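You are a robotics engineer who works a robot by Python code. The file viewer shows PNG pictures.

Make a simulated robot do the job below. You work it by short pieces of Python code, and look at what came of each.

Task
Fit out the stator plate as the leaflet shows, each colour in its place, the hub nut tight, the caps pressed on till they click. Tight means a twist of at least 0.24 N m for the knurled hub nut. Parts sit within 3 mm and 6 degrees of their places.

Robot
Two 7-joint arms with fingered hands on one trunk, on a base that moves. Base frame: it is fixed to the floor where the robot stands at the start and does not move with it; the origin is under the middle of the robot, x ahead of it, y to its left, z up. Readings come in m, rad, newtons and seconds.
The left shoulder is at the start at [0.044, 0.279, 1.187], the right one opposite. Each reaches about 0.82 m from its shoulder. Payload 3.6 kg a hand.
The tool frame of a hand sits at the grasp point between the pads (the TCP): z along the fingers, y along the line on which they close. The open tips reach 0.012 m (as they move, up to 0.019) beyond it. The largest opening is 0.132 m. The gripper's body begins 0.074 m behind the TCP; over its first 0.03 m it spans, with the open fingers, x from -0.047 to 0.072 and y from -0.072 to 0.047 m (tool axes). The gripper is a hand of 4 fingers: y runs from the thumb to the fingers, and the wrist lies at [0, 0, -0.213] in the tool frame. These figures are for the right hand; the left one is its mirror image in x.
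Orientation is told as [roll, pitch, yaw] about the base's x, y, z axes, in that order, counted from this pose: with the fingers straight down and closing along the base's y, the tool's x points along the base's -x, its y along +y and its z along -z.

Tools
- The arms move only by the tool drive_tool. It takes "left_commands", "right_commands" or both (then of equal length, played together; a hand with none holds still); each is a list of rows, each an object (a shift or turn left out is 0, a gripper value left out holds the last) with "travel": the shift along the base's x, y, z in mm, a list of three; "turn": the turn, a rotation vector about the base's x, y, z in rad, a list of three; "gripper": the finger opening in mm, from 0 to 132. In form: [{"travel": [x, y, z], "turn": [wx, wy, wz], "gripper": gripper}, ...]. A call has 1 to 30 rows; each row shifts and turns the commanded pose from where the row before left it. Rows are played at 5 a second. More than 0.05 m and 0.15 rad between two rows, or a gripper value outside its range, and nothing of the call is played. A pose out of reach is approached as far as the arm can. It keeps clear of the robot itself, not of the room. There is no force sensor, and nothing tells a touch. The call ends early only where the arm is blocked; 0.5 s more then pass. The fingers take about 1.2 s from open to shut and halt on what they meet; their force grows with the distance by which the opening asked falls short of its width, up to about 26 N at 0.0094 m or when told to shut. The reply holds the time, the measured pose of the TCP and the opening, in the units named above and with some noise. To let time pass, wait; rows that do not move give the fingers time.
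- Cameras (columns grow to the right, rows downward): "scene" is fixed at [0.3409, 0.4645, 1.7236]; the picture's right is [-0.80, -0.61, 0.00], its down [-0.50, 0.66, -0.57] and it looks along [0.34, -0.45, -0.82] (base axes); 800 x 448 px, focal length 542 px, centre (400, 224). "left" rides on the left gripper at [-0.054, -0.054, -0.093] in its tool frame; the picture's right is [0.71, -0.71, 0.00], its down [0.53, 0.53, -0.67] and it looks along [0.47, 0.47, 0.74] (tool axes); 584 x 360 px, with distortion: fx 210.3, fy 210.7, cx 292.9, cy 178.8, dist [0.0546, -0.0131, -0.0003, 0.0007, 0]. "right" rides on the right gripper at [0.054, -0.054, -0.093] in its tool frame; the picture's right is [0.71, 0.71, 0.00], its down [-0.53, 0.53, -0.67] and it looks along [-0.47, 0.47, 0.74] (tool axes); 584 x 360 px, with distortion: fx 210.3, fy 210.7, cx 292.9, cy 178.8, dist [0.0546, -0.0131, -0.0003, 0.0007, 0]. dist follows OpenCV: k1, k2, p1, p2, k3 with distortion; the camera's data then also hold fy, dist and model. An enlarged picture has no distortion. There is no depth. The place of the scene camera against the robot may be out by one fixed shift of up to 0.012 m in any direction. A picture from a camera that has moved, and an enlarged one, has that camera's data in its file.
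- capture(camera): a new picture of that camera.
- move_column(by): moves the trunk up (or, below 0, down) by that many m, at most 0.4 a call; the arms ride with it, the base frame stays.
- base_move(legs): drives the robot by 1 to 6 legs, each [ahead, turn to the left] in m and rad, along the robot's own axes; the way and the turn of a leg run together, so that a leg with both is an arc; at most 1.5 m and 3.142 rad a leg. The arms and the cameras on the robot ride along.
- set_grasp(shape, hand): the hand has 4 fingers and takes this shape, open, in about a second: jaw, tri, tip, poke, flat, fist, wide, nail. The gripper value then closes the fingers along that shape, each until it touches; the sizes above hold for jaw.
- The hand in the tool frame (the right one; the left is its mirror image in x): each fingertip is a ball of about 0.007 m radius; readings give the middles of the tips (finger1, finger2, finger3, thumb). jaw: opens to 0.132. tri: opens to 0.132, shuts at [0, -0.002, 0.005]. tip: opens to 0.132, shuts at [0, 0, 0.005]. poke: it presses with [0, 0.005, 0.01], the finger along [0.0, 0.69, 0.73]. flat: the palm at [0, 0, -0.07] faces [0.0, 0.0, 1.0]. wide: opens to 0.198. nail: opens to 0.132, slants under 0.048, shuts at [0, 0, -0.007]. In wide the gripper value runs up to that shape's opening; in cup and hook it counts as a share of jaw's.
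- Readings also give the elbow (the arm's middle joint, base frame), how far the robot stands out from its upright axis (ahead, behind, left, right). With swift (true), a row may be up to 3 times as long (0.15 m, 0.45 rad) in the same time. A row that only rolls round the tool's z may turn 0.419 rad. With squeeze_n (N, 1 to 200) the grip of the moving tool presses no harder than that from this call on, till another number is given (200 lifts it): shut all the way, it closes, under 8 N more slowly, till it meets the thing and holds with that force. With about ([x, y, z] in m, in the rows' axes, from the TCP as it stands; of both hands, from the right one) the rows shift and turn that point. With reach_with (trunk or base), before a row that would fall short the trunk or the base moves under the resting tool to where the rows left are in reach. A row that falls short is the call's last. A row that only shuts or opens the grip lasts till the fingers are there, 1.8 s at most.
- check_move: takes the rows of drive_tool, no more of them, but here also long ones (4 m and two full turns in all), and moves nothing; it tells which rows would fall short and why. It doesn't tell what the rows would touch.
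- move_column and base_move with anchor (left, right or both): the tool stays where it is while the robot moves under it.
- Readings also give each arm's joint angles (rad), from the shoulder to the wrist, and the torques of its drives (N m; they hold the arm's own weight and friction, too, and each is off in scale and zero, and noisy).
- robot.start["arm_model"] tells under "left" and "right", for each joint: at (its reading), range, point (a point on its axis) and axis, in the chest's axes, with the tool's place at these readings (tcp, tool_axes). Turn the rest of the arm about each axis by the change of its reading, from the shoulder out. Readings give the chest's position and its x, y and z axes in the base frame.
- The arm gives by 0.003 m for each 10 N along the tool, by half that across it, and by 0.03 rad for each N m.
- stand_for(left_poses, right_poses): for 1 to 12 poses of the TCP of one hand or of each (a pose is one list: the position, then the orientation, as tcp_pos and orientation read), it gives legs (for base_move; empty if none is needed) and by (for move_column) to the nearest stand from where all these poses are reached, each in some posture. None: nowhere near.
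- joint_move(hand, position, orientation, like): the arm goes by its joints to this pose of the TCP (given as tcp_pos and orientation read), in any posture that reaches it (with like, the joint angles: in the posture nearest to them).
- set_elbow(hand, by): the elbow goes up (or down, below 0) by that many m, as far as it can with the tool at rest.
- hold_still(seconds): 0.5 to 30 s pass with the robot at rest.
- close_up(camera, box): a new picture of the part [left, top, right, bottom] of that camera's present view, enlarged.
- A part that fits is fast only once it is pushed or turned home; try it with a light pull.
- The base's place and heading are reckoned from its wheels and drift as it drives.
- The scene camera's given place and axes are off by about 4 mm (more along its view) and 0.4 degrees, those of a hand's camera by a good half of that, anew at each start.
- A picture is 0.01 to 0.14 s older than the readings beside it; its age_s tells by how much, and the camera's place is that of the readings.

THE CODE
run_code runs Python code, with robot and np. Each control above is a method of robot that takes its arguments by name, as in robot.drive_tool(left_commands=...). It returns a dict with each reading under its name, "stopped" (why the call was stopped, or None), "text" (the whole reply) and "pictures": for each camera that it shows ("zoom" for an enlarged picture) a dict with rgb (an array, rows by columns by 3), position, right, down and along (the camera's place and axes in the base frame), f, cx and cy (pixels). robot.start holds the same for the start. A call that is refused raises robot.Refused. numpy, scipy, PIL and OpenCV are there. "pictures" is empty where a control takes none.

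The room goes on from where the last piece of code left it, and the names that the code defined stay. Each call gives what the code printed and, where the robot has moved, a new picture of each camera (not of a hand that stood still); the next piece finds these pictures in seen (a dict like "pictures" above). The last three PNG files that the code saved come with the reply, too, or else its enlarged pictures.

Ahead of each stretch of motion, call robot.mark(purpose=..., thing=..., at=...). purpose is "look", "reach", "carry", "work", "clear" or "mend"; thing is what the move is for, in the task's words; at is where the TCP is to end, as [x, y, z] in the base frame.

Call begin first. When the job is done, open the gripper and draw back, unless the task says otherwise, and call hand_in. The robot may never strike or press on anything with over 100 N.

Request:
begin()

```text
The code runs in /workdir/runs/start0.
time_s: 0.0
left_tcp_pos: [0.4, 0.2881, 1.0874]
left_orientation: [0.0, 0.003, 0.001]
left_opening: 0.1318
left_shape: jaw
left_fingertips: [[-0.0728, -0.0002, 0.0053], [0.0001, 0.0736, 0.005], [0.0734, 0.0001, 0.005], [0.0001, -0.0736, 0.0044]]
left_joint angles: [1.244, 1.208, -0.749, 2.002, -1.381, 1.888, -0.482]
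left_joint torques: [11.48, 5.21, 5.62, 0.44, 0.05, -0.15, 0.12]
left_elbow: [0.2482, 0.516, 1.209]
right_tcp_pos: [0.4035, -0.1129, 1.0898]
right_orientation: [0.0, -0.001, -0.001]
right_opening: 0.132
right_shape: jaw
right_fingertips: [[0.0723, -0.0004, 0.0042], [0.0002, 0.0714, 0.0052], [-0.072, 0.0002, 0.0052], [0.0001, -0.0734, 0.0052]]
right_joint angles: [1.487, 0.716, -0.911, 1.843, 1.695, -1.894, -0.122]
right_joint torques: [12.83, 3.11, 6.62, -0.27, -0.11, 0.0, -0.06]
right_elbow: [0.3398, -0.3784, 1.2115]
trunk travel left (down, up): [-0.45, 0.226]
robot x, y, heading: [0.0023, 0.0011, 0.007]
stands out: [0.484, 0.25, 0.587, 0.445]
chest position: [0.0059, -0.0004, 1.1715]
chest axes: [[0.9998, 0.0, -0.0218], [0.0, 1.0, 0.0], [0.0218, 0.0, 0.9998]]
at 0 s; pictures: scene, right, left
```

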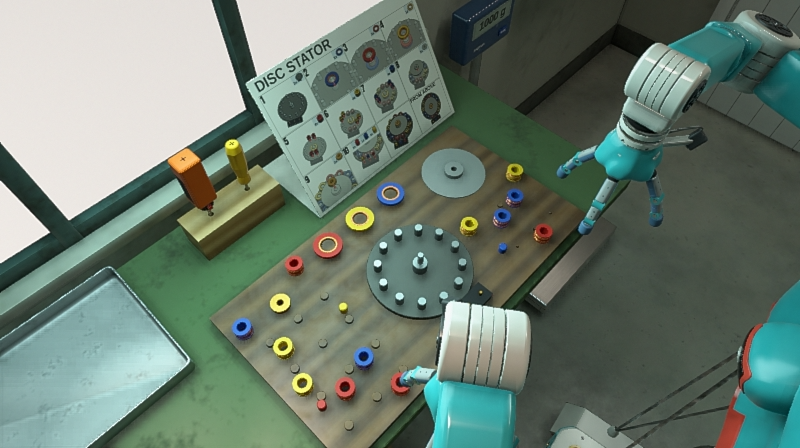

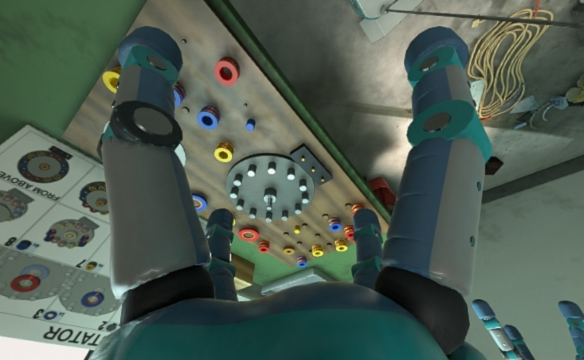

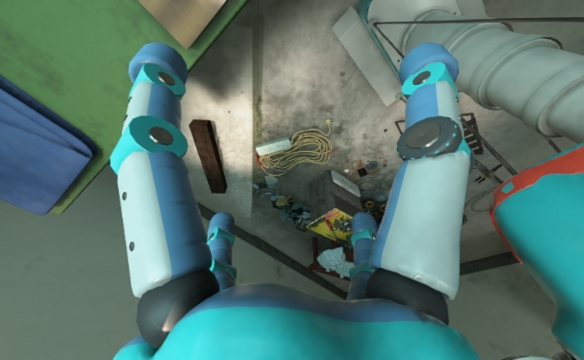

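```python
import numpy as np
from PIL import Image
def save(p,name): Image.fromarray(p['rgb']).save(name)
r=robot.close_up(camera='scene',box=[240,0,470,220]); z=r['pictures']['zoom']; print(z['rgb'].shape,{k:v for k,v in z.items() if k!='rgb'}); save(z,'leaf.png')
print(r['text'])
r=robot.close_up(camera='scene',box=[200,120,600,448]); save(r['pictures']['zoom'],'board.png')
print(robot.start.keys()); print(robot.start['arm_model'])
for k,p in robot.start['pictures'].items(): print(k,{k:v for k,v in p.items() if k!='rgb'})
```

```text
(448, 800, 3) {'position': array([0.3409, 0.4645, 1.7236]), 'right': array([-0.796 , -0.6053,  0.    ]), 'down': array([-0.4993,  0.6565, -0.5654]), 'along': array([ 0.3423, -0.4501, -0.8248]), 'f': 1103.1, 'cx': 491.6, 'cy': 456.1, 'age_s': 0.116}
2.04 times; it has an f, cx and cy of its own
dict_keys(['stopped', 'text', 'time_s', 'left_tcp_pos', 'left_orientation', 'left_opening', 'left_shape', 'left_fingertips', 'left_joint angles', 'left_joint torques', 'left_elbow', 'right_tcp_pos', 'right_orientation', 'right_opening', 'right_shape', 'right_fingertips', 'right_joint angles', 'right_joint torques', 'right_elbow', 'trunk travel left (down, up)', 'robot x, y, heading', 'stands out', 'chest position', 'chest axes', 'pictures', 'arm_model'])
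{'left': {'at': [1.2439, 1.20864, -0.74805, 2.00119, -1.3809, 1.88932, -0.48101], 'range': [[-1.15192, 2.96706], [-0.40143, 2.56563], [-2.56563, 2.56563], [0.03491, 2.51327], [-2.86234, 2.86234], [-2.00713, 2.00713], [-3.00197, 3.00197]], 'point': [[0.0189, 0.2145, 0.0015], [0.0379, 0.2785, 0.0146], [0.0924, 0.3545, 0.0188], [0.2413, 0.5157, 0.0395], [0.3056, 0.4528, 0.075], [0.3903, 0.2879, 0.1382], [0.3915, 0.2879, 0.0832]], 'axis': [[0.0003, -0.9553, -0.2955], [0.3203, -0.2799, 0.905], [-0.5823, -0.8118, -0.045], [0.3298, -0.1853, -0.9257], [-0.4324, 0.842, -0.3226], [0.8863, 0.4626, 0.0193], [-0.0218, 0.0, 0.9998]], 'slides': [False, False, False, False, False, False, False], 'tcp': [0.3949, 0.2879, -0.0746], 'tool_axes': [[-0.9998, 0.0001, -0.0218], [0.0001, 1.0, 0.0], [0.0218, 0.0, -0.9998]]}, 'right': {'at': [1.48772, 0.71524, -0.91019, 1.84324, 1.69471, -1.89421, -0.12287], 'range': [[-1.15192, 2.96706], [-0.40143, 2.56563], [-2.56563, 2.56563], [0.03491, 2.51327], [-2.86234, 2.86234], [-2.00713, 2.00713], [-3.00197, 3.00197]], 'point': [[0.0189, -0.2146, 0.0015], [0.0389, -0.2772, 0.0191], [0.1243, -0.3154, 0.0235], [0.3341, -0.3793, 0.044], [0.3727, -0.2972, 0.0775], [0.3941, -0.1129, 0.1402], [0.3953, -0.1129, 0.0853]], 'axis': [[-0.0003, -0.9553, 0.2955], [-0.0822, -0.2945, -0.9521], [0.9118, -0.4079, 0.0474], [-0.1819, -0.2977, 0.9372], [0.1092, 0.941, 0.3202], [0.9922, -0.1226, 0.0218], [0.022, 0.0, -0.9998]], 'slides': [False, False, False, False, False, False, False], 'tcp': [0.3988, -0.1129, -0.0726], 'tool_axes': [[-0.9998, 0.0, -0.022], [0.0, 1.0, 0.0], [0.022, 0.0, -0.9998]]}}
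scene {'position': array([0.3409, 0.4645, 1.7236]), 'right': array([-0.796 , -0.6053,  0.    ]), 'down': array([-0.4993,  0.6565, -0.5654]), 'along': array([ 0.3423, -0.4501, -0.8248]), 'f': 541.7, 'cx': 400.0, 'cy': 224.0, 'age_s': 0.116}
right {'position': array([ 0.3497, -0.1669,  1.1829]), 'right': array([-0.7075,  0.7067,  0.0021]), 'down': array([0.5272, 0.526 , 0.6673]), 'along': array([ 0.4705,  0.4733, -0.7448]), 'f': 210.3, 'cx': 292.9, 'cy': 178.8, 'fy': 210.7, 'dist': array([ 0.0546, -0.0131, -0.0003,  0.0007,  0.    ]), 'model': 'radial', 'age_s': 0.033}
left {'position': array([0.4524, 0.2351, 1.1814]), 'right': array([-7.075e-01, -7.067e-01,  5.000e-04]), 'down': array([-0.5257,  0.5266,  0.6681]), 'along': array([-0.4724,  0.4724, -0.7441]), 'f': 210.3, 'cx': 292.9, 'cy': 178.8, 'fy': 210.7, 'dist': array([ 0.0546, -0.0131, -0.0003,  0.0007,  0.    ]), 'model': 'radial', 'age_s': 0.057}
at 0 s; pictures: leaf.png, board.png
```

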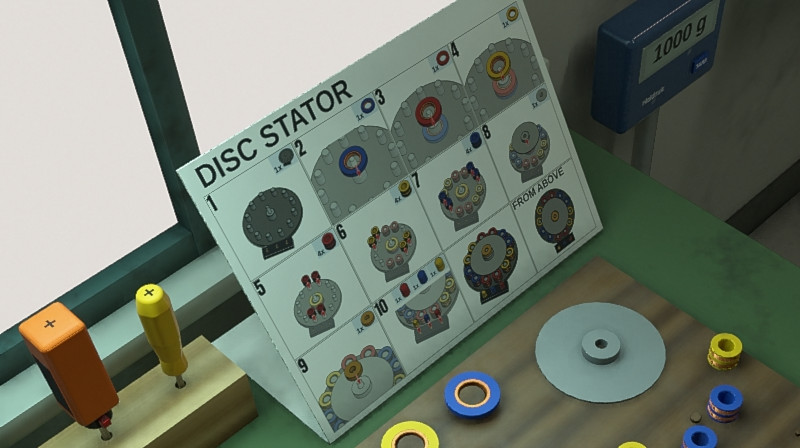

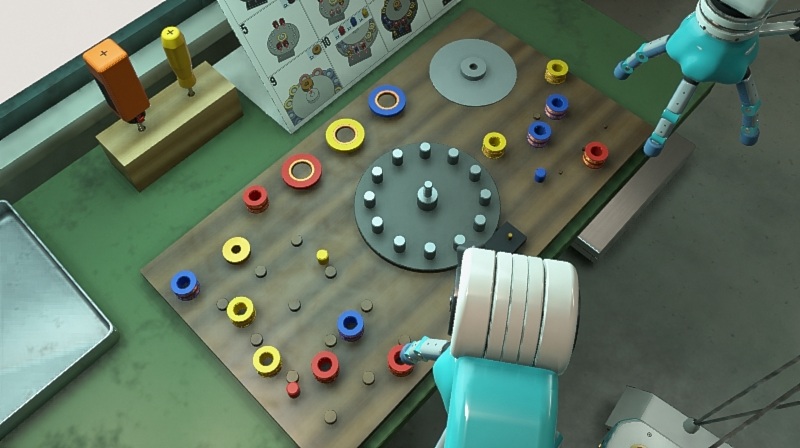

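```python
def zoom(cam,box,name=None):
    z=robot.close_up(camera=cam,box=box)['pictures']['zoom']
    if name: save(z,name)
    return z
z1=zoom('scene',[305,25,438,100],'l1.png')
z2=zoom('scene',[290,75,423,150],'l2.png')
z3=zoom('scene',[305,135,438,210],'l3.png')
```

```text
at 0 s; pictures: l1.png, l2.png, l3.png
```

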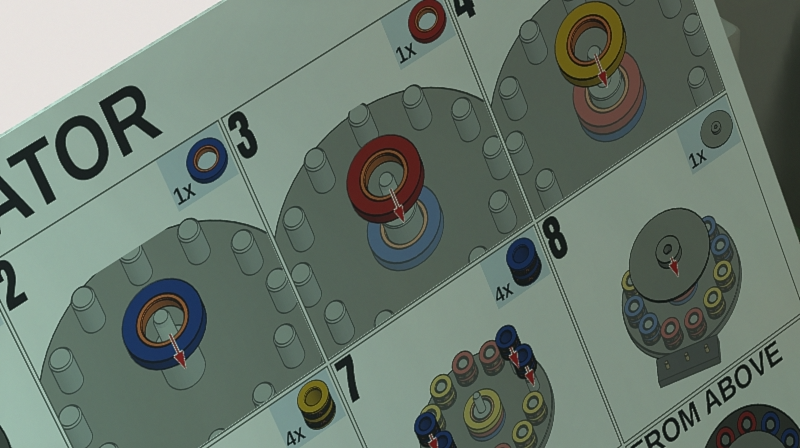

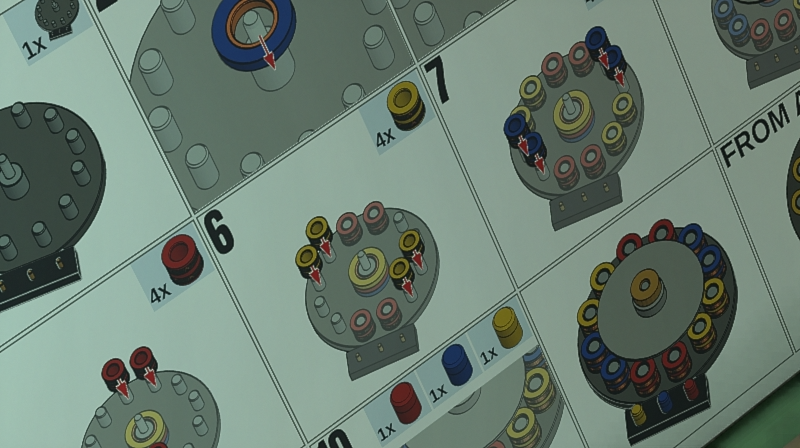

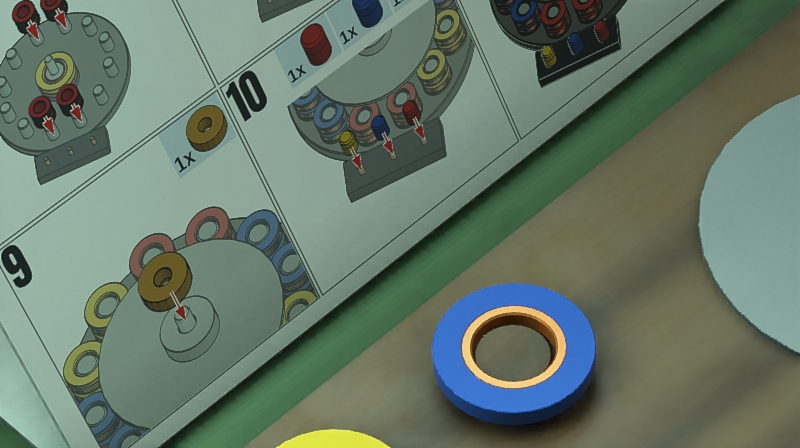

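```python
z1=zoom('scene',[360,70,493,145],'l1.png')
z2=zoom('scene',[350,215,510,325],'l2.png')
z3=zoom('scene',[410,140,570,270],'l3.png')
```

```text
at 0 s; pictures: l1.png, l2.png, l3.png
```

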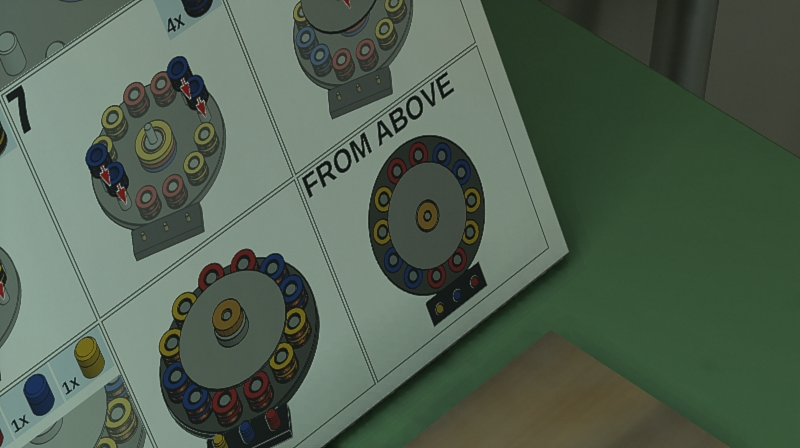

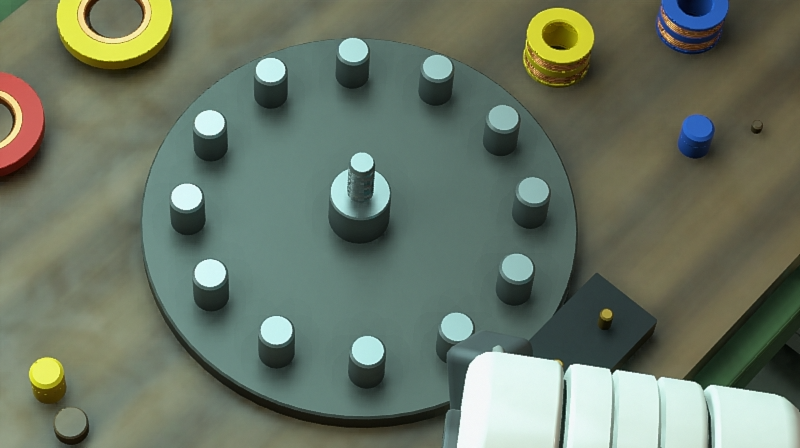

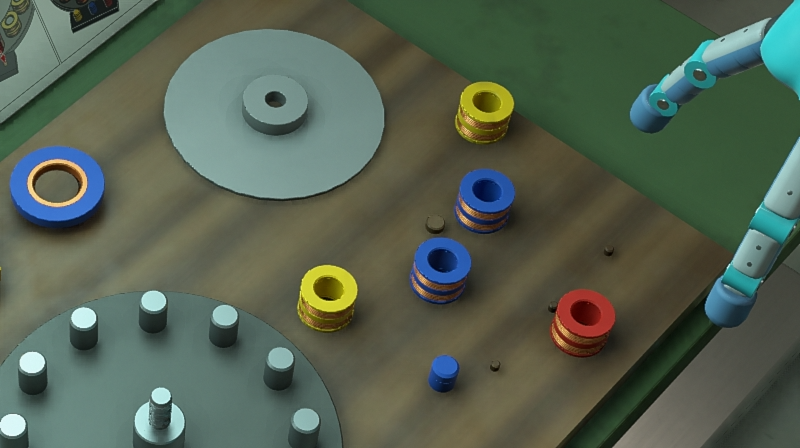

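```python
z4=zoom('scene',[215,280,415,440],'l4.png')
z5=zoom('scene',[270,170,430,300],'l5.png')
z6=zoom('right',[200,130,350,240],'l6.png')
```

```text
at 0 s; pictures: l4.png, l5.png, l6.png
```

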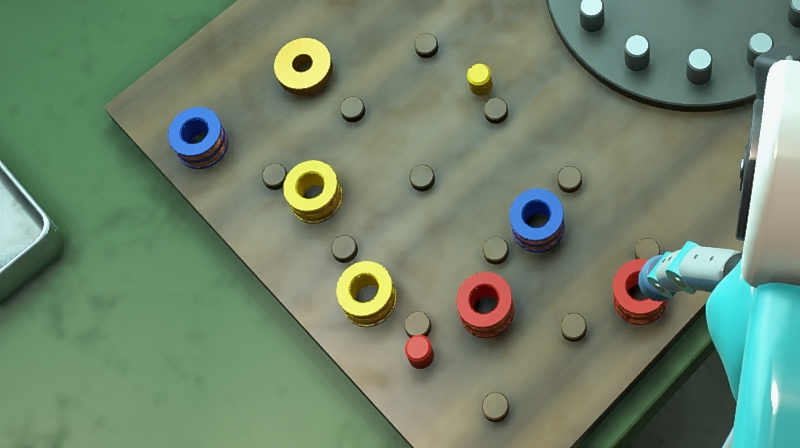

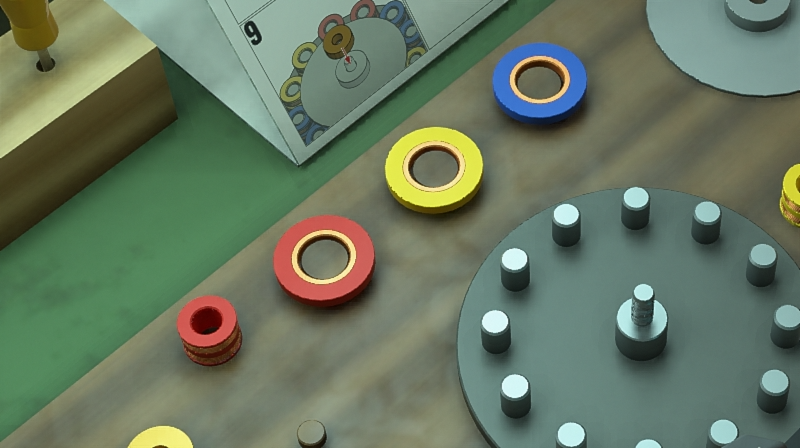

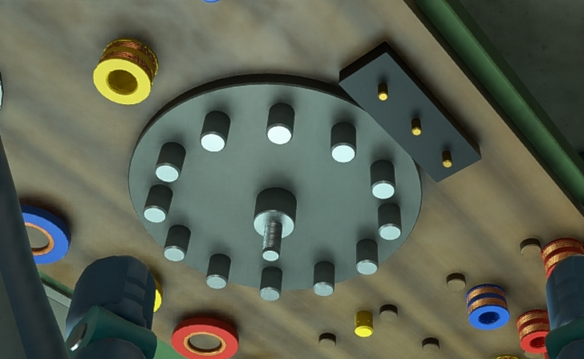

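```python
import cv2
from scipy.spatial.transform import Rotation as Rot
from scipy.optimize import least_squares
def ray(p,uv):
    u,v=uv
    if 'dist' in p and p.get('dist') is not None:
        K=np.array([[p['f'],0,p['cx']],[0,p.get('fy',p['f']),p['cy']],[0,0,1]])
        x,y=cv2.undistortPoints(np.array([[[u,v]]],float),K,np.array(p['dist'],float))[0,0]
    else: x,y=(u-p['cx'])/p['f'],(v-p['cy'])/p['f']
    d=p['along']+x*p['right']+y*p['down']
    return np.array(p['position']),d/np.linalg.norm(d)
def proj(p,X):
    X=np.atleast_2d(X)-p['position']
    c=np.stack([X@p['right'],X@p['down'],X@p['along']],1)
    x=c[:,0]/c[:,2];y=c[:,1]/c[:,2]
    if 'dist' in p and p.get('dist') is not None:
        k1,k2,p1,p2,k3=p['dist'];r2=x*x+y*y;s=1+k1*r2+k2*r2**2+k3*r2**3
        x,y=x*s+2*p1*x*y+p2*(r2+2*x*x),y*s+p1*(r2+2*y*y)+2*p2*x*y
    return np.stack([p['cx']+p['f']*x,p['cy']+p.get('fy',p['f'])*y],1)
def onz(p,uv,z):
    o,d=ray(p,uv);return o+d*(z-o[2])/d[2]
def tri(rs):
    A=np.zeros((3,3));b=np.zeros(3)
    for o,d in rs:
        M=np.eye(3)-np.outer(d,d);A+=M;b+=M@o
    X=np.linalg.solve(A,b)
    return X,[np.linalg.norm(np.cross(X-o,d)) for o,d in rs]
np.set_printoptions(precision=4,suppress=True,linewidth=160)
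S=[(352,48),(437,66),(503,116),(533,189),(517,265),(456,324),(368,348),(277,328),(210,270),(186,195),(209,122),(270,69)]
R=[(214,143),(280,134),(343,152),(383,188),(389,229),(367,265),(324,287),(271,294),(218,280),(176,252),(155,212),(167,172)]
for sh in range(-3,3):
    o=[tri([ray(z2,S[i]),ray(z6,R[(i+sh)%12])]) for i in range(12)]
    print(sh,np.mean([e[1] for e in o]),np.std([e[0][2] for e in o]),np.mean([e[0] for e in o],0))
print(tri([ray(z2,(362,162)),ray(z6,(271,255))]))
print(tri([ray(z2,(606,313)),ray(z6,(383,96))]))
```

```text
-3 0.011683828568103122 0.022986194487912243 [0.6172 0.0401 0.8668]
-2 0.004082095132905586 0.0010110633967815893 [0.6202 0.039  0.866 ]
-1 0.011717107725041873 0.022641602577635936 [0.623  0.0375 0.8647]
0 0.022539663988529385 0.04425654592959866 [0.6247 0.036  0.8633]
1 0.031257326615297565 0.0631680032622553 [0.625  0.0348 0.8622]
2 0.03873471382725859 0.07788849884382242 [0.6238 0.0344 0.8618]
(array([0.6199, 0.0395, 0.8941]), [np.float64(0.004769747545436209), np.float64(0.004769747545436257)])
(array([0.5017, 0.0193, 0.8567]), [np.float64(0.004759933237962562), np.float64(0.004759933237962453)])
at 0 s; pictures: none, as the robot has not moved
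```

```python
def toolR(o): return Rot.from_euler('xyz',o).as_matrix()@np.diag([-1.,1,-1])
st=robot.start
for h in ['left','right']:
    T=np.array(st[h+'_tcp_pos']);Rm=toolR(st[h+'_orientation'])
    tips=T+np.array(st[h+'_fingertips'])@Rm.T
    print(h,tips,proj(st['pictures']['scene'],tips))
z7=zoom('scene',[540,140,700,250],'l1.png')
z8=zoom('scene',[350,340,483,415],'l2.png')
for h,z in [('right',z7),('left',z8)]:
    T=np.array(st[h+'_tcp_pos']);Rm=toolR(st[h+'_orientation'])
    tips=T+np.array(st[h+'_fingertips'])@Rm.T
    print(proj(z,tips),z['f']/np.linalg.norm(tips-z['position'],axis=1)/1000)
z9=zoom('right',[60,0,400,290],'l3.png')
```

```text
left [[0.4728 0.288  1.0819]
 [0.3998 0.3617 1.0824]
 [0.3266 0.2881 1.0826]
 [0.4    0.2145 1.083 ]] [[401.5511 374.0184]
 [413.9511 465.7156]
 [506.1129 451.9078]
 [485.4722 362.1324]]
right [[ 0.3312 -0.1132  1.0855]
 [ 0.4034 -0.0415  1.0846]
 [ 0.4755 -0.1128  1.0847]
 [ 0.4033 -0.1863  1.0846]] [[647.2708 214.5421]
 [579.047  222.5395]
 [557.5729 168.758 ]
 [621.6353 161.4616]]
[[511.0683 303.5805]
 [233.2106 336.1516]
 [145.7524 117.114 ]
 [406.6617  87.3978]] [2.5629 2.6988 2.5314 2.4133]
[[310.6649 203.1949]
 [384.7332 750.9233]
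 [935.237  668.4464]
 [811.9451 132.1967]] [4.7689 4.9623 4.866  4.6882]
at 0 s; pictures: l1.png, l2.png, l3.png
```

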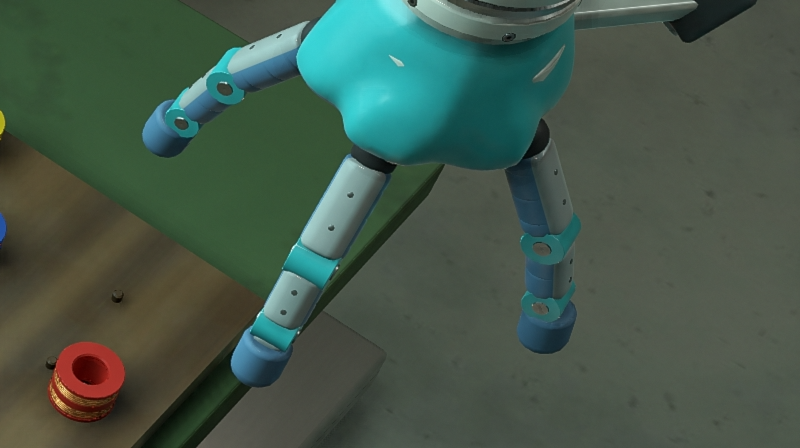

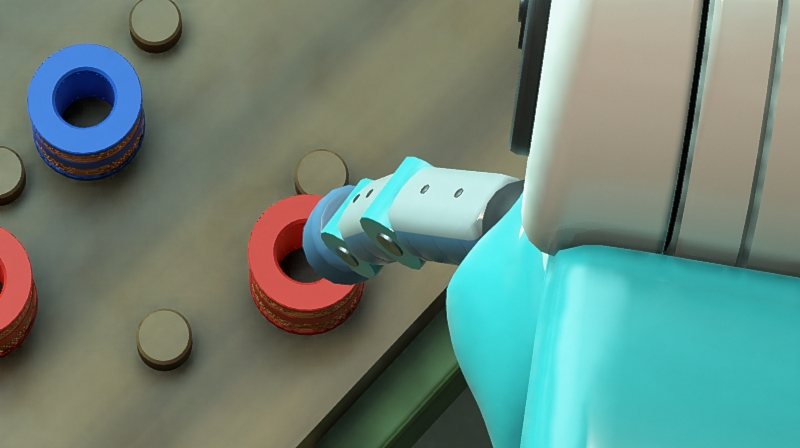

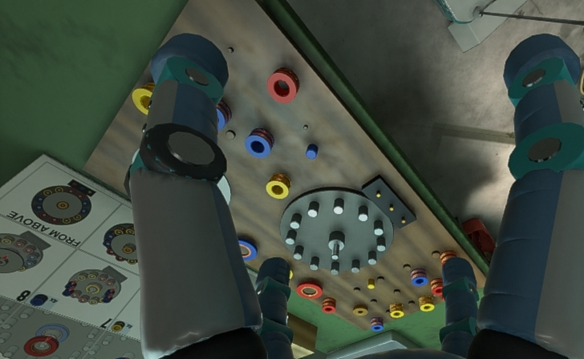

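```python
def adj(p,x):
    q=dict(p);Rr=Rot.from_rotvec(x[3:6]).as_matrix()
    q['position']=np.array(p['position'])+x[:3]
    for k in('right','down','along'): q[k]=Rr@np.array(p[k])
    return q
def tipsW(st,h):
    return np.array(st[h+'_tcp_pos'])+np.array(st[h+'_fingertips'])@toolR(st[h+'_orientation']).T
tr=tipsW(st,'right');tl=tipsW(st,'left')
pairs=[(z2,S[i],z6,R[(i-2)%12]) for i in range(12)]+[(z2,(362,162),z6,(271,255)),(z2,(606,313),z6,(383,96)),(z2,(559,34),z6,(122,81)),(z3,(586,313),z9,(283,87)),(z3,(443,260),z9,(258,146)),(z3,(445,366),z9,(312,154)),(z4,(537,213),z6,(489,316)),(z4,(195,131),z9,(377,328)),(z4,(365,287),z9,(426,306)),(z4,(311,185),z9,(397,313))]
def res(x):
    r=[]
    for a,u,b,v in pairs:
        o,d=ray(adj(a,x),u);o2,d2=ray(b,v);n=np.cross(d,d2);n/=np.linalg.norm(n);r.append((o-o2)@n/0.001)
    r+=list((proj(adj(z7,x),tr[:3])-np.array([(546,329),(260,361),(166,132)])).ravel()/6)
    r+=list((proj(adj(z8,x),tl[:1])-np.array([(345,235)])).ravel()/12)
    r+=list(x[:3]/0.008)+list(x[3:]/0.007)
    return r
f=least_squares(res,np.zeros(6));xs0=f.x;print(xs0,f.fun)
for a,u,b,v in pairs: print(tri([ray(adj(a,xs0),u),ray(b,v)])[0])
```

```text
[ 0.0095 -0.0006  0.0007 -0.0017  0.0016  0.0032] [ 0.1117 -1.0399 -0.4039  0.017   0.3727  1.1805  0.6166  0.7068  1.2711  0.2891  0.514   0.3338 -1.1133  0.0236 -1.0562  0.9924 -0.9206  0.2844  0.2716
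 -1.6209 -0.566   0.6603 -1.8117 -0.8423 -0.6102 -0.8856  0.3039  0.4123 -0.1858  0.0972  1.1869 -0.0702  0.0928 -0.2386  0.2235  0.4552]
[ 0.6762 -0.0224  0.8635]
[ 0.6386 -0.0382  0.8646]
[ 0.5978 -0.0329  0.8663]
[ 0.5652 -0.0091  0.8656]
[0.549  0.0276 0.8655]
[0.5536 0.0677 0.8649]
[0.5776 0.0997 0.864 ]
[0.6144 0.1162 0.8644]
[0.6548 0.1118 0.8644]
[0.6872 0.0887 0.8655]
[0.7036 0.0514 0.864 ]
[0.6992 0.011  0.8642]
[0.6262 0.04   0.8929]
[0.5069 0.019  0.8565]
[ 0.6062 -0.0945  0.855 ]
[ 0.481  -0.1686  0.8532]
[ 0.5644 -0.1509  0.8543]
[ 0.5266 -0.0926  0.8496]
[0.5964 0.2381 0.856 ]
[0.7977 0.3249 0.8553]
[0.6486 0.3321 0.8524]
[0.7161 0.3069 0.8536]
at 0 s; pictures: none, as the robot has not moved
```

```python
def A(z): return adj(z,xs0)
def wid(z,a,b,zz): return np.linalg.norm(onz(A(z),a,zz)-onz(A(z),b,zz))*1000
print('coil',wid(z8,(28,97),(143,101),.854),'hole',wid(z8,(53,97),(115,99),.854))
print('pin',wid(z2,(350,355),(385,355),.862),'hub',wid(z2,(329,195),(390,195),.87),'screw',wid(z2,(349,165),(375,165),.89))
print('plate',wid(z2,(142,220),(577,235),.845))
print('ring',wid(z5,(274,256),(375,258),.845),wid(z5,(299,257),(349,257),.845))
print('nut',wid(z4,(274,63),(332,64),.846),wid(z4,(292,63),(313,63),.846))
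print('rotor',wid(z3,(164,110),(385,118),.84),wid(z3,(243,98),(308,101),.85),wid(z3,(264,99),(287,99),.85))
print('cap',wid(z2,(29,375),(65,375),.85),'term',wid(z2,(599,315),(613,315),.856))
parts={'ringB':(z5,(540,78),.844),'ringY':(z5,(434,165),.844),'ringR':(z5,(324,256),.844),
'R1':(z5,(208,319),.854),'R2':(z4,(485,298),.854),'R3':(z8,(306,252),.854),'R4':(z3,(586,313),.854),
'Y1':(z4,(311,185),.854),'Y2':(z4,(365,287),.854),'Y3':(z3,(329,288),.854),'Y4':(z3,(486,102),.854),
'B1':(z4,(195,131),.854),'B2':(z4,(537,213),.854),'B3':(z3,(443,260),.854),'B4':(z3,(487,190),.854),
'rotor':(z3,(275,99),.85),'nut':(z4,(303,63),.846),'capY':(z4,(479,73),.85),'capR':(z4,(419,347),.85),'capB':(z3,(445,366),.85)}
P0={k:onz(A(z),uv,zz) for k,(z,uv,zz) in parts.items()}
for k,v in P0.items(): print(k,v)
sc=A(robot.start['pictures']['scene'])
for uv in [(211,319),(456,127),(588,212),(365,447)]: print(onz(sc,uv,.835))
print('leaflet',onz(sc,(321,217),.825),onz(sc,(455,112),.825))
print('tools',onz(sc,(207,260),.825),onz(sc,(287,204),.825))
```

```text
coil 32.17406970839048 hole 17.3460348683124
pin 15.099700893572296 hub 27.308601683948133 screw 11.469313564318632
plate 198.5094105069257
ring 56.30386551346811 27.817543848299476
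nut 37.096108010801515 13.400097122342816
rotor 135.5785034168828 39.648222916560485 14.0557987426751
cap 15.647348992792374 term 6.154896963218911
ringB [ 0.7787 -0.0672  0.844 ]
ringY [0.7882 0.0199 0.844 ]
ringR [0.797  0.1049 0.844 ]
R1 [0.8147 0.1771 0.854 ]
R2 [0.5884 0.295  0.854 ]
R3 [0.5215 0.2351 0.854 ]
R4 [ 0.4814 -0.1683  0.854 ]
Y1 [0.7163 0.3068 0.854 ]
Y2 [0.6477 0.3325 0.854 ]
Y3 [ 0.6051 -0.0947  0.854 ]
Y4 [ 0.6049 -0.2678  0.854 ]
B1 [0.7975 0.3251 0.854 ]
B2 [0.5971 0.2375 0.854 ]
B3 [ 0.5641 -0.1507  0.854 ]
B4 [ 0.5699 -0.2098  0.854 ]
rotor [ 0.7096 -0.1946  0.85  ]
nut [0.7813 0.2496 0.846 ]
capY [0.6861 0.1878 0.85  ]
capR [0.601  0.3384 0.85  ]
capB [ 0.5266 -0.0925  0.85  ]
[0.8616 0.345  0.835 ]
[ 0.7813 -0.3114  0.835 ]
[ 0.4359 -0.2769  0.835 ]
[0.5076 0.3446 0.835 ]
leaflet [0.8616 0.0567 0.825 ] [ 0.8153 -0.359   0.825 ]
tools [0.9673 0.2656 0.825 ] [0.9394 0.075  0.825 ]
at 0 s; pictures: none, as the robot has not moved
```

```python
C0=np.array([.6262,.040])
Lp=[list(P0[k])+[0,0,0] for k in ['R1','B1','capR','R3','ringR','nut']]+[[.70,0.0,.86,0,0,0],[.51,.06,.86,0,0,0],[.55,.03,.86,0,0,0]]
Rp=[list(P0[k])+[0,0,0] for k in ['ringB','ringY','R4','Y4','rotor','capB']]+[[.70,0.05,.86,0,0,0],[.51,.04,.86,0,0,0],[.55,.07,.86,0,0,0]]
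print(robot.stand_for(left_poses=Lp,right_poses=Rp)['text'])
a=zoom('scene',[480,200,800,448],'l1.png')
b=zoom('left',[150,0,584,300],'l2.png')
c=zoom('right',[250,0,584,300],'l3.png')
```

```text
legs: [[0.0, 0.244], [0.3092, 0.0], [0.0, -0.244]]
by: 0.1
at 0 s; pictures: scene, l1.png, l2.png, l3.png
```

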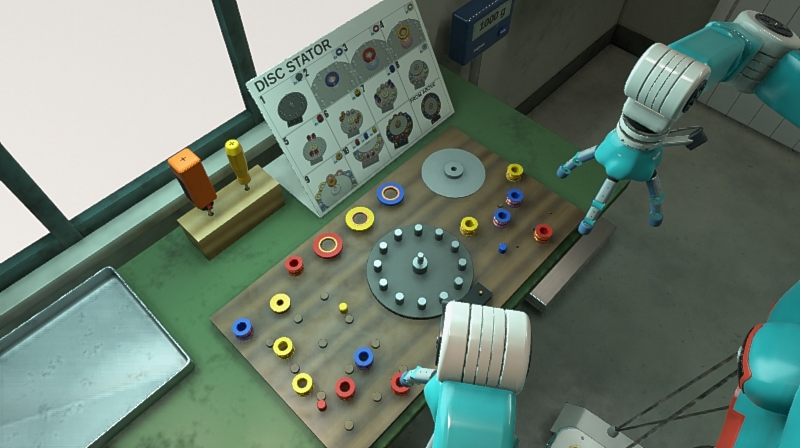

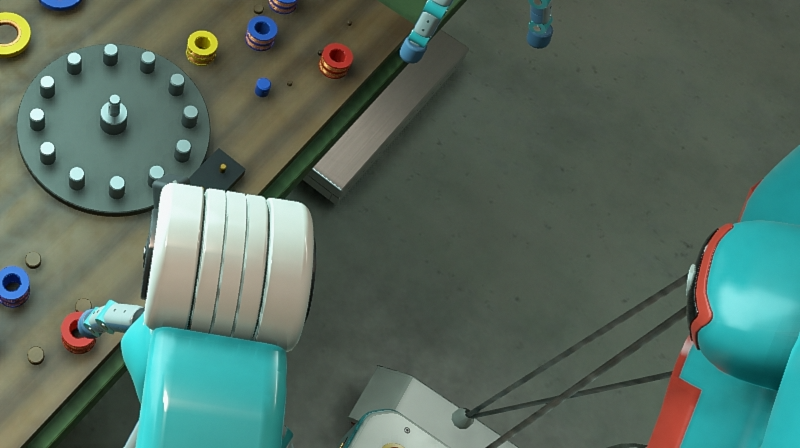

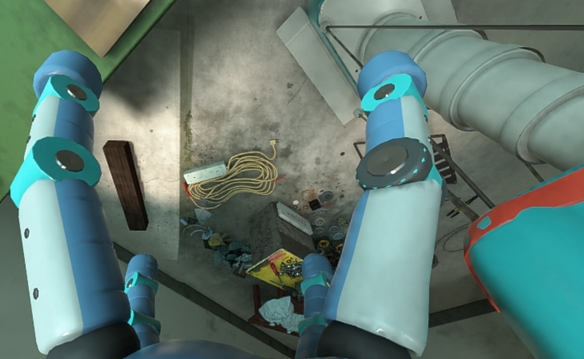

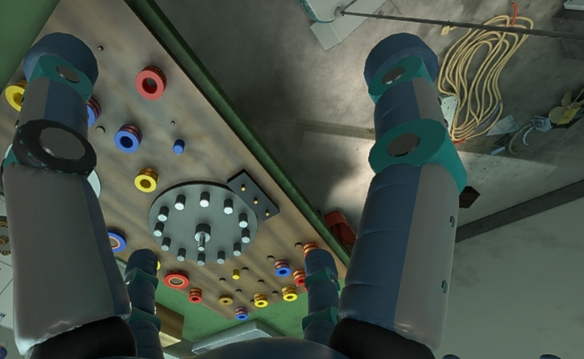

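```python
a_=A(a)
for zz in (0.03,0.1,0.25):
    print(zz,'foot',[onz(a_,u,zz) for u in [(335,197),(468,48),(312,170)]])
    print(zz,'base',[onz(a_,u,zz) for u in [(379,366),(410,375),(350,415),(463,415)]])
print('edge',[onz(a_,u,.825) for u in [(20,440),(280,190),(465,0)]])
L=robot.start['pictures']['left'];Rr=robot.start['pictures']['right']
print(tri([ray(a_,(463,415)),ray(b,(327,32))]),tri([ray(a_,(463,415)),ray(c,(343,12))]))
print(tri([ray(a_,(379,366)),ray(c,(311,25))]),tri([ray(a_,(379,366)),ray(c,(325,52))]))
print(robot.check_move(left_commands=[{'travel':[150,0,-230]}])['text'])
print(robot.check_move(right_commands=[{'travel':[0,0,-230],'turn':[0,0,1.5]}])['text'])
```

```text
0.03 foot [array([ 0.4517, -0.4786,  0.03  ]), array([ 0.3978, -0.9507,  0.03  ]), array([ 0.5148, -0.502 ,  0.03  ])]
0.03 base [array([ 0.2365, -0.2439,  0.03  ]), array([ 0.1874, -0.2625,  0.03  ]), array([ 0.237 , -0.1418,  0.03  ]), array([ 0.0874, -0.2565,  0.03  ])]
0.1 foot [array([ 0.4475, -0.4396,  0.1   ]), array([ 0.3958, -0.8923,  0.1   ]), array([ 0.508 , -0.4621,  0.1   ])]
0.1 base [array([ 0.2412, -0.2147,  0.1   ]), array([ 0.1942, -0.2324,  0.1   ]), array([ 0.2417, -0.1168,  0.1   ]), array([ 0.0982, -0.2267,  0.1   ])]
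0.25 foot [array([ 0.4385, -0.3562,  0.25  ]), array([ 0.3916, -0.7671,  0.25  ]), array([ 0.4935, -0.3766,  0.25  ])]
0.25 base [array([ 0.2513, -0.152 ,  0.25  ]), array([ 0.2086, -0.1681,  0.25  ]), array([ 0.2517, -0.0631,  0.25  ]), array([ 0.1215, -0.1629,  0.25  ])]
edge [array([0.5086, 0.3362, 0.825 ]), array([ 0.4521, -0.0093,  0.825 ]), array([ 0.4069, -0.3471,  0.825 ])]
(array([0.2936, 0.1611, 0.9061]), [np.float64(0.07885428866274212), np.float64(0.07885428866274209)]) (array([ 0.2098, -0.0012,  0.6212]), [np.float64(0.030358274187452343), np.float64(0.030358274187452298)])
(array([ 0.2793, -0.0141,  0.5788]), [np.float64(0.005933042515693229), np.float64(0.005933042515693329)]) (array([0.288 , 0.0175, 0.654 ]), [np.float64(0.009521846327576362), np.float64(0.009521846327576336)])
every row is in reach
left fingertips at the last pose, as now bent (base frame): [[0.622, 0.288, 0.854], [0.549, 0.361, 0.854], [0.476, 0.288, 0.854], [0.549, 0.215, 0.854]]
every row is in reach
right fingertips at the last pose, as now bent (base frame): [[0.397, -0.185, 0.856], [0.331, -0.108, 0.856], [0.408, -0.041, 0.856], [0.475, -0.118, 0.856]]
at 0 s; pictures: scene
```

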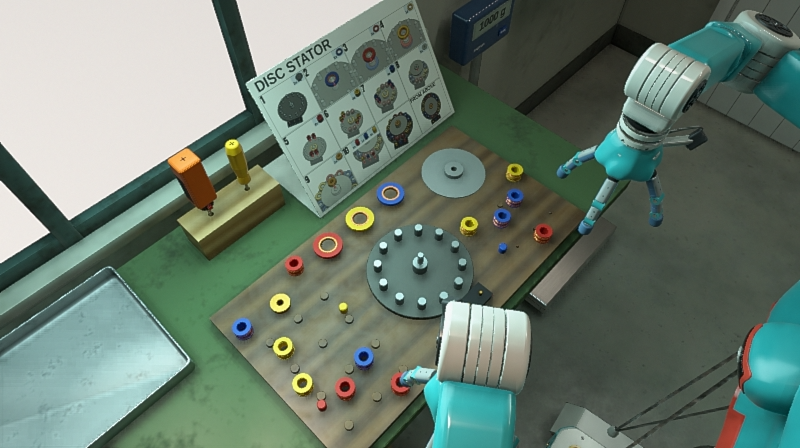

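```python
AM=robot.start['arm_model']
def fk(h,q,full=False):
    m=AM[h];Rm=np.eye(3);t=np.zeros(3);pts=[]
    for i in range(7):
        p=np.array(m['point'][i]);a=np.array(m['axis'][i]);a/=np.linalg.norm(a)
        pts.append(Rm@p+t)
        Ri=Rot.from_rotvec(a*(q[i]-m['at'][i])).as_matrix()
        t=Rm@(p-Ri@p)+t;Rm=Rm@Ri
    T=Rm@np.array(m['tcp'])+t;Rt=Rm@np.array(m['tool_axes']).T
    return (T,Rt,pts) if full else (T,Rt)
CA=np.array(robot.start['chest axes']).T;CP=np.array(robot.start['chest position'])
def ik(h,X,yaw,stand,q0=None,free7=True):
    bx,by,bh,up=stand;Rz=Rot.from_euler('z',bh).as_matrix()
    Cw=Rz@CA;cp=Rz@CP+np.array([bx,by,up])
    Xc=Cw.T@(np.array(X)-cp);Rc=Cw.T@toolR([0,0,yaw])
    rg=np.array(AM[h]['range']);mid=rg.mean(1);hw=(rg[:,1]-rg[:,0])/2
    def r(q):
        T,Rt=fk(h,q)
        return np.r_[(T-Xc)*100,Rot.from_matrix(Rt@Rc.T).as_rotvec()*20,0.05*((q-mid)/hw)[:6]**3]
    q=np.array(AM[h]['at']) if q0 is None else q0
    s=least_squares(r,q,bounds=(rg[:,0],rg[:,1]),max_nfev=60)
    return s.x,np.linalg.norm(s.fun[:6]),np.min(np.minimum(s.x-rg[:,0],rg[:,1]-s.x)[:6])
Ls=[P0[k] for k in ['R1','B1','capR','R3','ringR','ringY']]+[[.62,-.04,.86],[.51,.06,.86],[.55,.03,.86],[.52,.235,.94]]
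Rs=[P0[k] for k in ['ringB','R4','Y4','capB']]+[[.70,0.05,.86],[.51,.02,.86],[.626,.04,.95],[.48,-.168,.94]]
for stand in [(.25,0,0,0),(.27,0,0,0),(.27,0,0,.06),(.25,0,0,.06),(.27,0.02,-.1,.04)]:
    print(stand)
    for h,Ps in(('left',Ls),('right',Rs)):
        o=[ik(h,X,0,stand) for X in Ps]
        print(h,np.round([e[1] for e in o],2),np.round([e[2] for e in o],2),np.round([e[0][6] for e in o],1))
```

```text
(0.25, 0, 0, 0)
left [0.   0.   0.   0.   0.   0.   0.   0.   0.   0.26] [0.66 0.67 0.36 0.07 0.69 0.59 0.64 0.32 0.51 0.  ] [-0.8 -1.  -0.5  0.  -0.7 -0.6  0.1  0.5  0.3 -0.1]
right [0.   0.   0.   0.   0.   0.   0.   1.37] [0.59 0.02 0.35 0.3  0.55 0.56 0.7  0.  ] [-0.6  0.3 -0.3  0.3 -0.3  0.5  0.   0.3]
(0.27, 0, 0, 0)
left [0.   0.   0.   0.   0.   0.   0.   0.   0.   1.61] [0.61 0.66 0.29 0.   0.79 0.65 0.64 0.27 0.46 0.  ] [-0.7 -0.9 -0.5  0.1 -0.6 -0.5  0.1  0.6  0.4 -0.1]
right [0.   0.45 0.   0.   0.   0.   0.   2.55] [0.64 0.   0.27 0.25 0.58 0.52 0.72 0.  ] [-0.5  0.1 -0.3  0.4 -0.2  0.5  0.1  0.3]
(0.27, 0, 0, 0.06)
left [0.   0.   0.   0.   0.   0.   0.   0.   0.   0.43] [0.73 0.74 0.39 0.13 0.8  0.55 0.58 0.38 0.56 0.  ] [-0.8 -1.  -0.5  0.1 -0.6 -0.6  0.1  0.5  0.4 -0.2]
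right [0.   0.   0.   0.   0.   0.   0.   1.36] [0.73 0.09 0.38 0.36 0.51 0.58 0.67 0.  ] [-0.5  0.3 -0.3  0.3 -0.2  0.5  0.1  0.2]
(0.25, 0, 0, 0.06)
left [0. 0. 0. 0. 0. 0. 0. 0. 0. 0.] [0.71 0.75 0.46 0.18 0.74 0.47 0.58 0.42 0.61 0.02] [-0.9 -1.  -0.5  0.  -0.7 -0.7  0.   0.5  0.3  0. ]
right [0.   0.   0.   0.   0.   0.   0.   0.22] [0.67 0.14 0.45 0.41 0.48 0.61 0.67 0.  ] [-0.6  0.3 -0.4  0.3 -0.3  0.4  0.   0.1]
(0.27, 0.02, -0.1, 0.04)
left [0.   0.   0.   0.   0.   0.   0.   0.   0.   2.47] [0.68 0.72 0.25 0.01 0.84 0.7  0.65 0.32 0.49 0.  ] [-0.6 -0.8 -0.4  0.2 -0.5 -0.4  0.2  0.7  0.5 -0. ]
right [0.   0.   0.   0.   0.   0.   0.   0.79] [0.64 0.1  0.44 0.36 0.46 0.59 0.65 0.  ] [-0.7  0.2 -0.4  0.2 -0.3  0.4  0.   0.1]
at 0 s; pictures: none, as the robot has not moved
```

```python
Ls=[P0[k] for k in ['R1','B1','capR','R3','ringR','ringY']]+[[.62,-.04,.86],[.68,-.022,.86],[.51,.06,.86],[.52,.235,.92]]
Rs=[P0[k] for k in ['ringB','R4','Y4','rotor','capB']]+[[.70,0.01,.86],[.654,.112,.86],[.51,.02,.86],[.626,.04,.95],[.48,-.168,.92]]
for stand in [(.21,0,0,0),(.22,0,0,0),(.23,0,0,0),(.22,0,0,.04),(.23,0,0,.04),(.24,0,0,.05)]:
    print(stand)
    for h,Ps in(('left',Ls),('right',Rs)):
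        o=[ik(h,X,0,stand) for X in Ps]
        print(h,np.round([e[1] for e in o],2),np.round([e[2] for e in o],2),np.round([e[0][3] for e in o],1))
```

```text
(0.21, 0, 0, 0)
left [0.   0.   0.   0.   0.   0.24 0.   0.   0.   0.  ] [0.67 0.66 0.51 0.2  0.66 0.16 0.63 0.62 0.43 0.12] [0.7 1.  2.  2.3 0.7 0.2 1.4 1.2 2.1 2.4]
right [0. 0. 0. 0. 0. 0. 0. 0. 0. 0.] [0.63 0.14 0.5  0.58 0.42 0.6  0.32 0.67 0.66 0.05] [0.8 2.4 2.  1.5 2.1 1.1 0.9 1.8 1.4 2.5]
(0.22, 0, 0, 0)
left [0. 0. 0. 0. 0. 0. 0. 0. 0. 0.] [0.63 0.69 0.47 0.17 0.67 0.43 0.63 0.64 0.4  0.08] [0.8 1.1 2.  2.3 0.8 0.5 1.4 1.2 2.1 2.4]
right [0. 0. 0. 0. 0. 0. 0. 0. 0. 0.] [0.62 0.11 0.46 0.57 0.39 0.64 0.34 0.64 0.67 0.02] [0.9 2.4 2.1 1.5 2.1 1.2 0.9 1.9 1.5 2.5]
(0.23, 0, 0, 0)
left [0. 0. 0. 0. 0. 0. 0. 0. 0. 0.] [0.6  0.69 0.43 0.13 0.65 0.5  0.64 0.65 0.38 0.05] [0.9 1.1 2.1 2.4 0.9 0.6 1.5 1.3 2.1 2.5]
right [0. 0. 0. 0. 0. 0. 0. 0. 0. 0.] [0.6  0.08 0.42 0.61 0.36 0.66 0.36 0.61 0.68 0.  ] [0.9 2.4 2.1 1.6 2.2 1.2 1.  1.9 1.5 2.5]
(0.22, 0, 0, 0.04)
left [0.   0.   0.   0.   0.   0.33 0.   0.   0.   0.  ] [0.67 0.73 0.54 0.24 0.65 0.16 0.59 0.59 0.47 0.12] [0.7 1.  2.  2.3 0.7 0.2 1.4 1.2 2.  2.4]
right [0. 0. 0. 0. 0. 0. 0. 0. 0. 0.] [0.6  0.18 0.52 0.66 0.46 0.59 0.29 0.64 0.68 0.06] [0.7 2.3 2.  1.5 2.1 1.1 0.8 1.8 1.5 2.4]
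(0.23, 0, 0, 0.04)
left [0. 0. 0. 0. 0. 0. 0. 0. 0. 0.] [0.72 0.72 0.5  0.2  0.7  0.38 0.6  0.6  0.44 0.09] [0.8 1.  2.  2.3 0.8 0.4 1.4 1.2 2.1 2.4]
right [0. 0. 0. 0. 0. 0. 0. 0. 0. 0.] [0.63 0.15 0.49 0.65 0.43 0.61 0.31 0.64 0.68 0.03] [0.8 2.4 2.  1.5 2.1 1.1 0.9 1.8 1.5 2.5]
(0.24, 0, 0, 0.05)
left [0. 0. 0. 0. 0. 0. 0. 0. 0. 0.] [0.72 0.76 0.48 0.19 0.73 0.44 0.59 0.6  0.43 0.07] [0.9 1.1 2.  2.3 0.9 0.5 1.4 1.2 2.1 2.4]
right [0. 0. 0. 0. 0. 0. 0. 0. 0. 0.] [0.66 0.15 0.47 0.63 0.42 0.61 0.31 0.62 0.68 0.02] [0.9 2.4 2.  1.6 2.1 1.2 0.9 1.8 1.5 2.5]
at 0 s; pictures: none, as the robot has not moved
```

```python
robot.mark(purpose='reach',thing='blue ring',at=[0.63,-0.113,1.09])
r=robot.base_move(legs=[[0.23,0.0]]);print(r['text']);last=r
```

```text
time_s: 2.2
left_tcp_pos: [0.6277, 0.2881, 1.088]
left_orientation: [-0.001, 0.001, 0.006]
left_opening: 0.1318
left_shape: jaw
left_fingertips: [[-0.0728, -0.0002, 0.0053], [0.0001, 0.0736, 0.005], [0.0734, 0.0001, 0.005], [0.0001, -0.0736, 0.0044]]
left_joint angles: [1.244, 1.208, -0.749, 2.0, -1.381, 1.89, -0.482]
left_joint torques: [11.2, 5.33, 5.3, 0.91, -0.13, -0.19, 0.16]
left_elbow: [0.4773, 0.5164, 1.2056]
right_tcp_pos: [0.6333, -0.111, 1.09]
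right_orientation: [0.0, -0.001, 0.002]
right_opening: 0.132
right_shape: jaw
right_fingertips: [[0.0723, -0.0004, 0.0042], [0.0002, 0.0714, 0.0052], [-0.072, 0.0002, 0.0052], [0.0001, -0.0734, 0.0052]]
right_joint angles: [1.487, 0.716, -0.911, 1.841, 1.695, -1.894, -0.124]
right_joint torques: [12.38, 3.12, 6.36, -0.15, -0.2, 0.13, -0.09]
right_elbow: [0.5731, -0.3795, 1.2069]
trunk travel left (down, up): [-0.45, 0.226]
robot x, y, heading: [0.235, -0.0006, 0.003]
stands out: [0.483, 0.25, 0.587, 0.445]
chest position: [0.2351, 0.0003, 1.1722]
chest axes: [[0.9998, 0.0044, -0.0212], [-0.0044, 1.0, 0.0], [0.0212, 0.0001, 0.9998]]
at 2 s; pictures: scene, right, left
```

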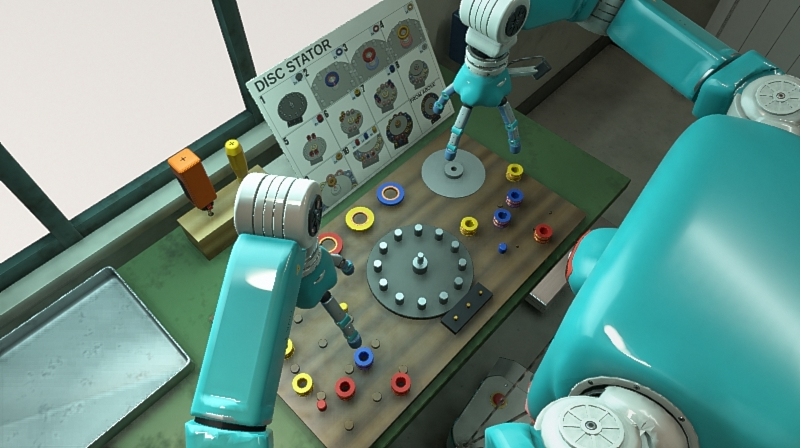

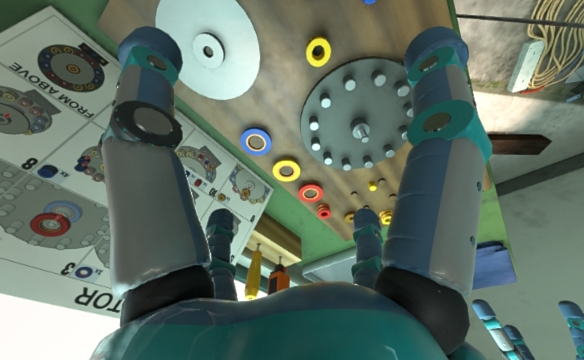

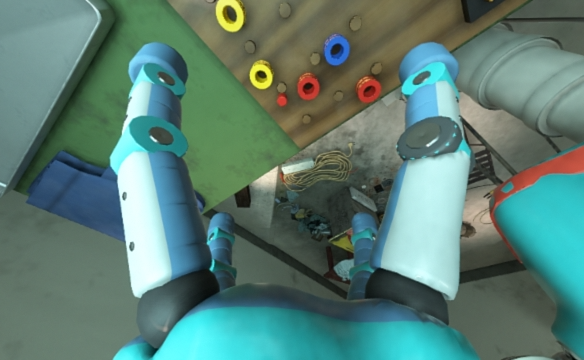

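```python
zs=[zoom('right',[290,50,430,180]) for i in range(4)]
for z in zs: print(z['position'],z['along'],z['right'],z['f'],z['cx'],z['cy'],z['age_s'])
print(robot.capture(camera='right')['text'])
save(zs[0],'l1.png')
zr2=zoom('right',[225,115,345,225],'l2.png')
zs1=zoom('scene',[350,215,530,340],'l3.png')
```

```text
[ 0.5803 -0.1651  1.1838] [ 0.4696  0.4752 -0.744 ] [-0.7114  0.7028 -0.0001] 593.1 106.8 355.9 0.034
[ 0.5803 -0.1651  1.1838] [ 0.4696  0.4752 -0.744 ] [-0.7114  0.7028 -0.0001] 593.1 106.8 355.9 0.034
[ 0.5803 -0.1651  1.1838] [ 0.4696  0.4752 -0.744 ] [-0.7114  0.7028 -0.0001] 593.1 106.8 355.9 0.034
[ 0.5803 -0.1651  1.1838] [ 0.4696  0.4752 -0.744 ] [-0.7114  0.7028 -0.0001] 593.1 106.8 355.9 0.034
taken
at 2 s; pictures: l1.png, l2.png, l3.png
```

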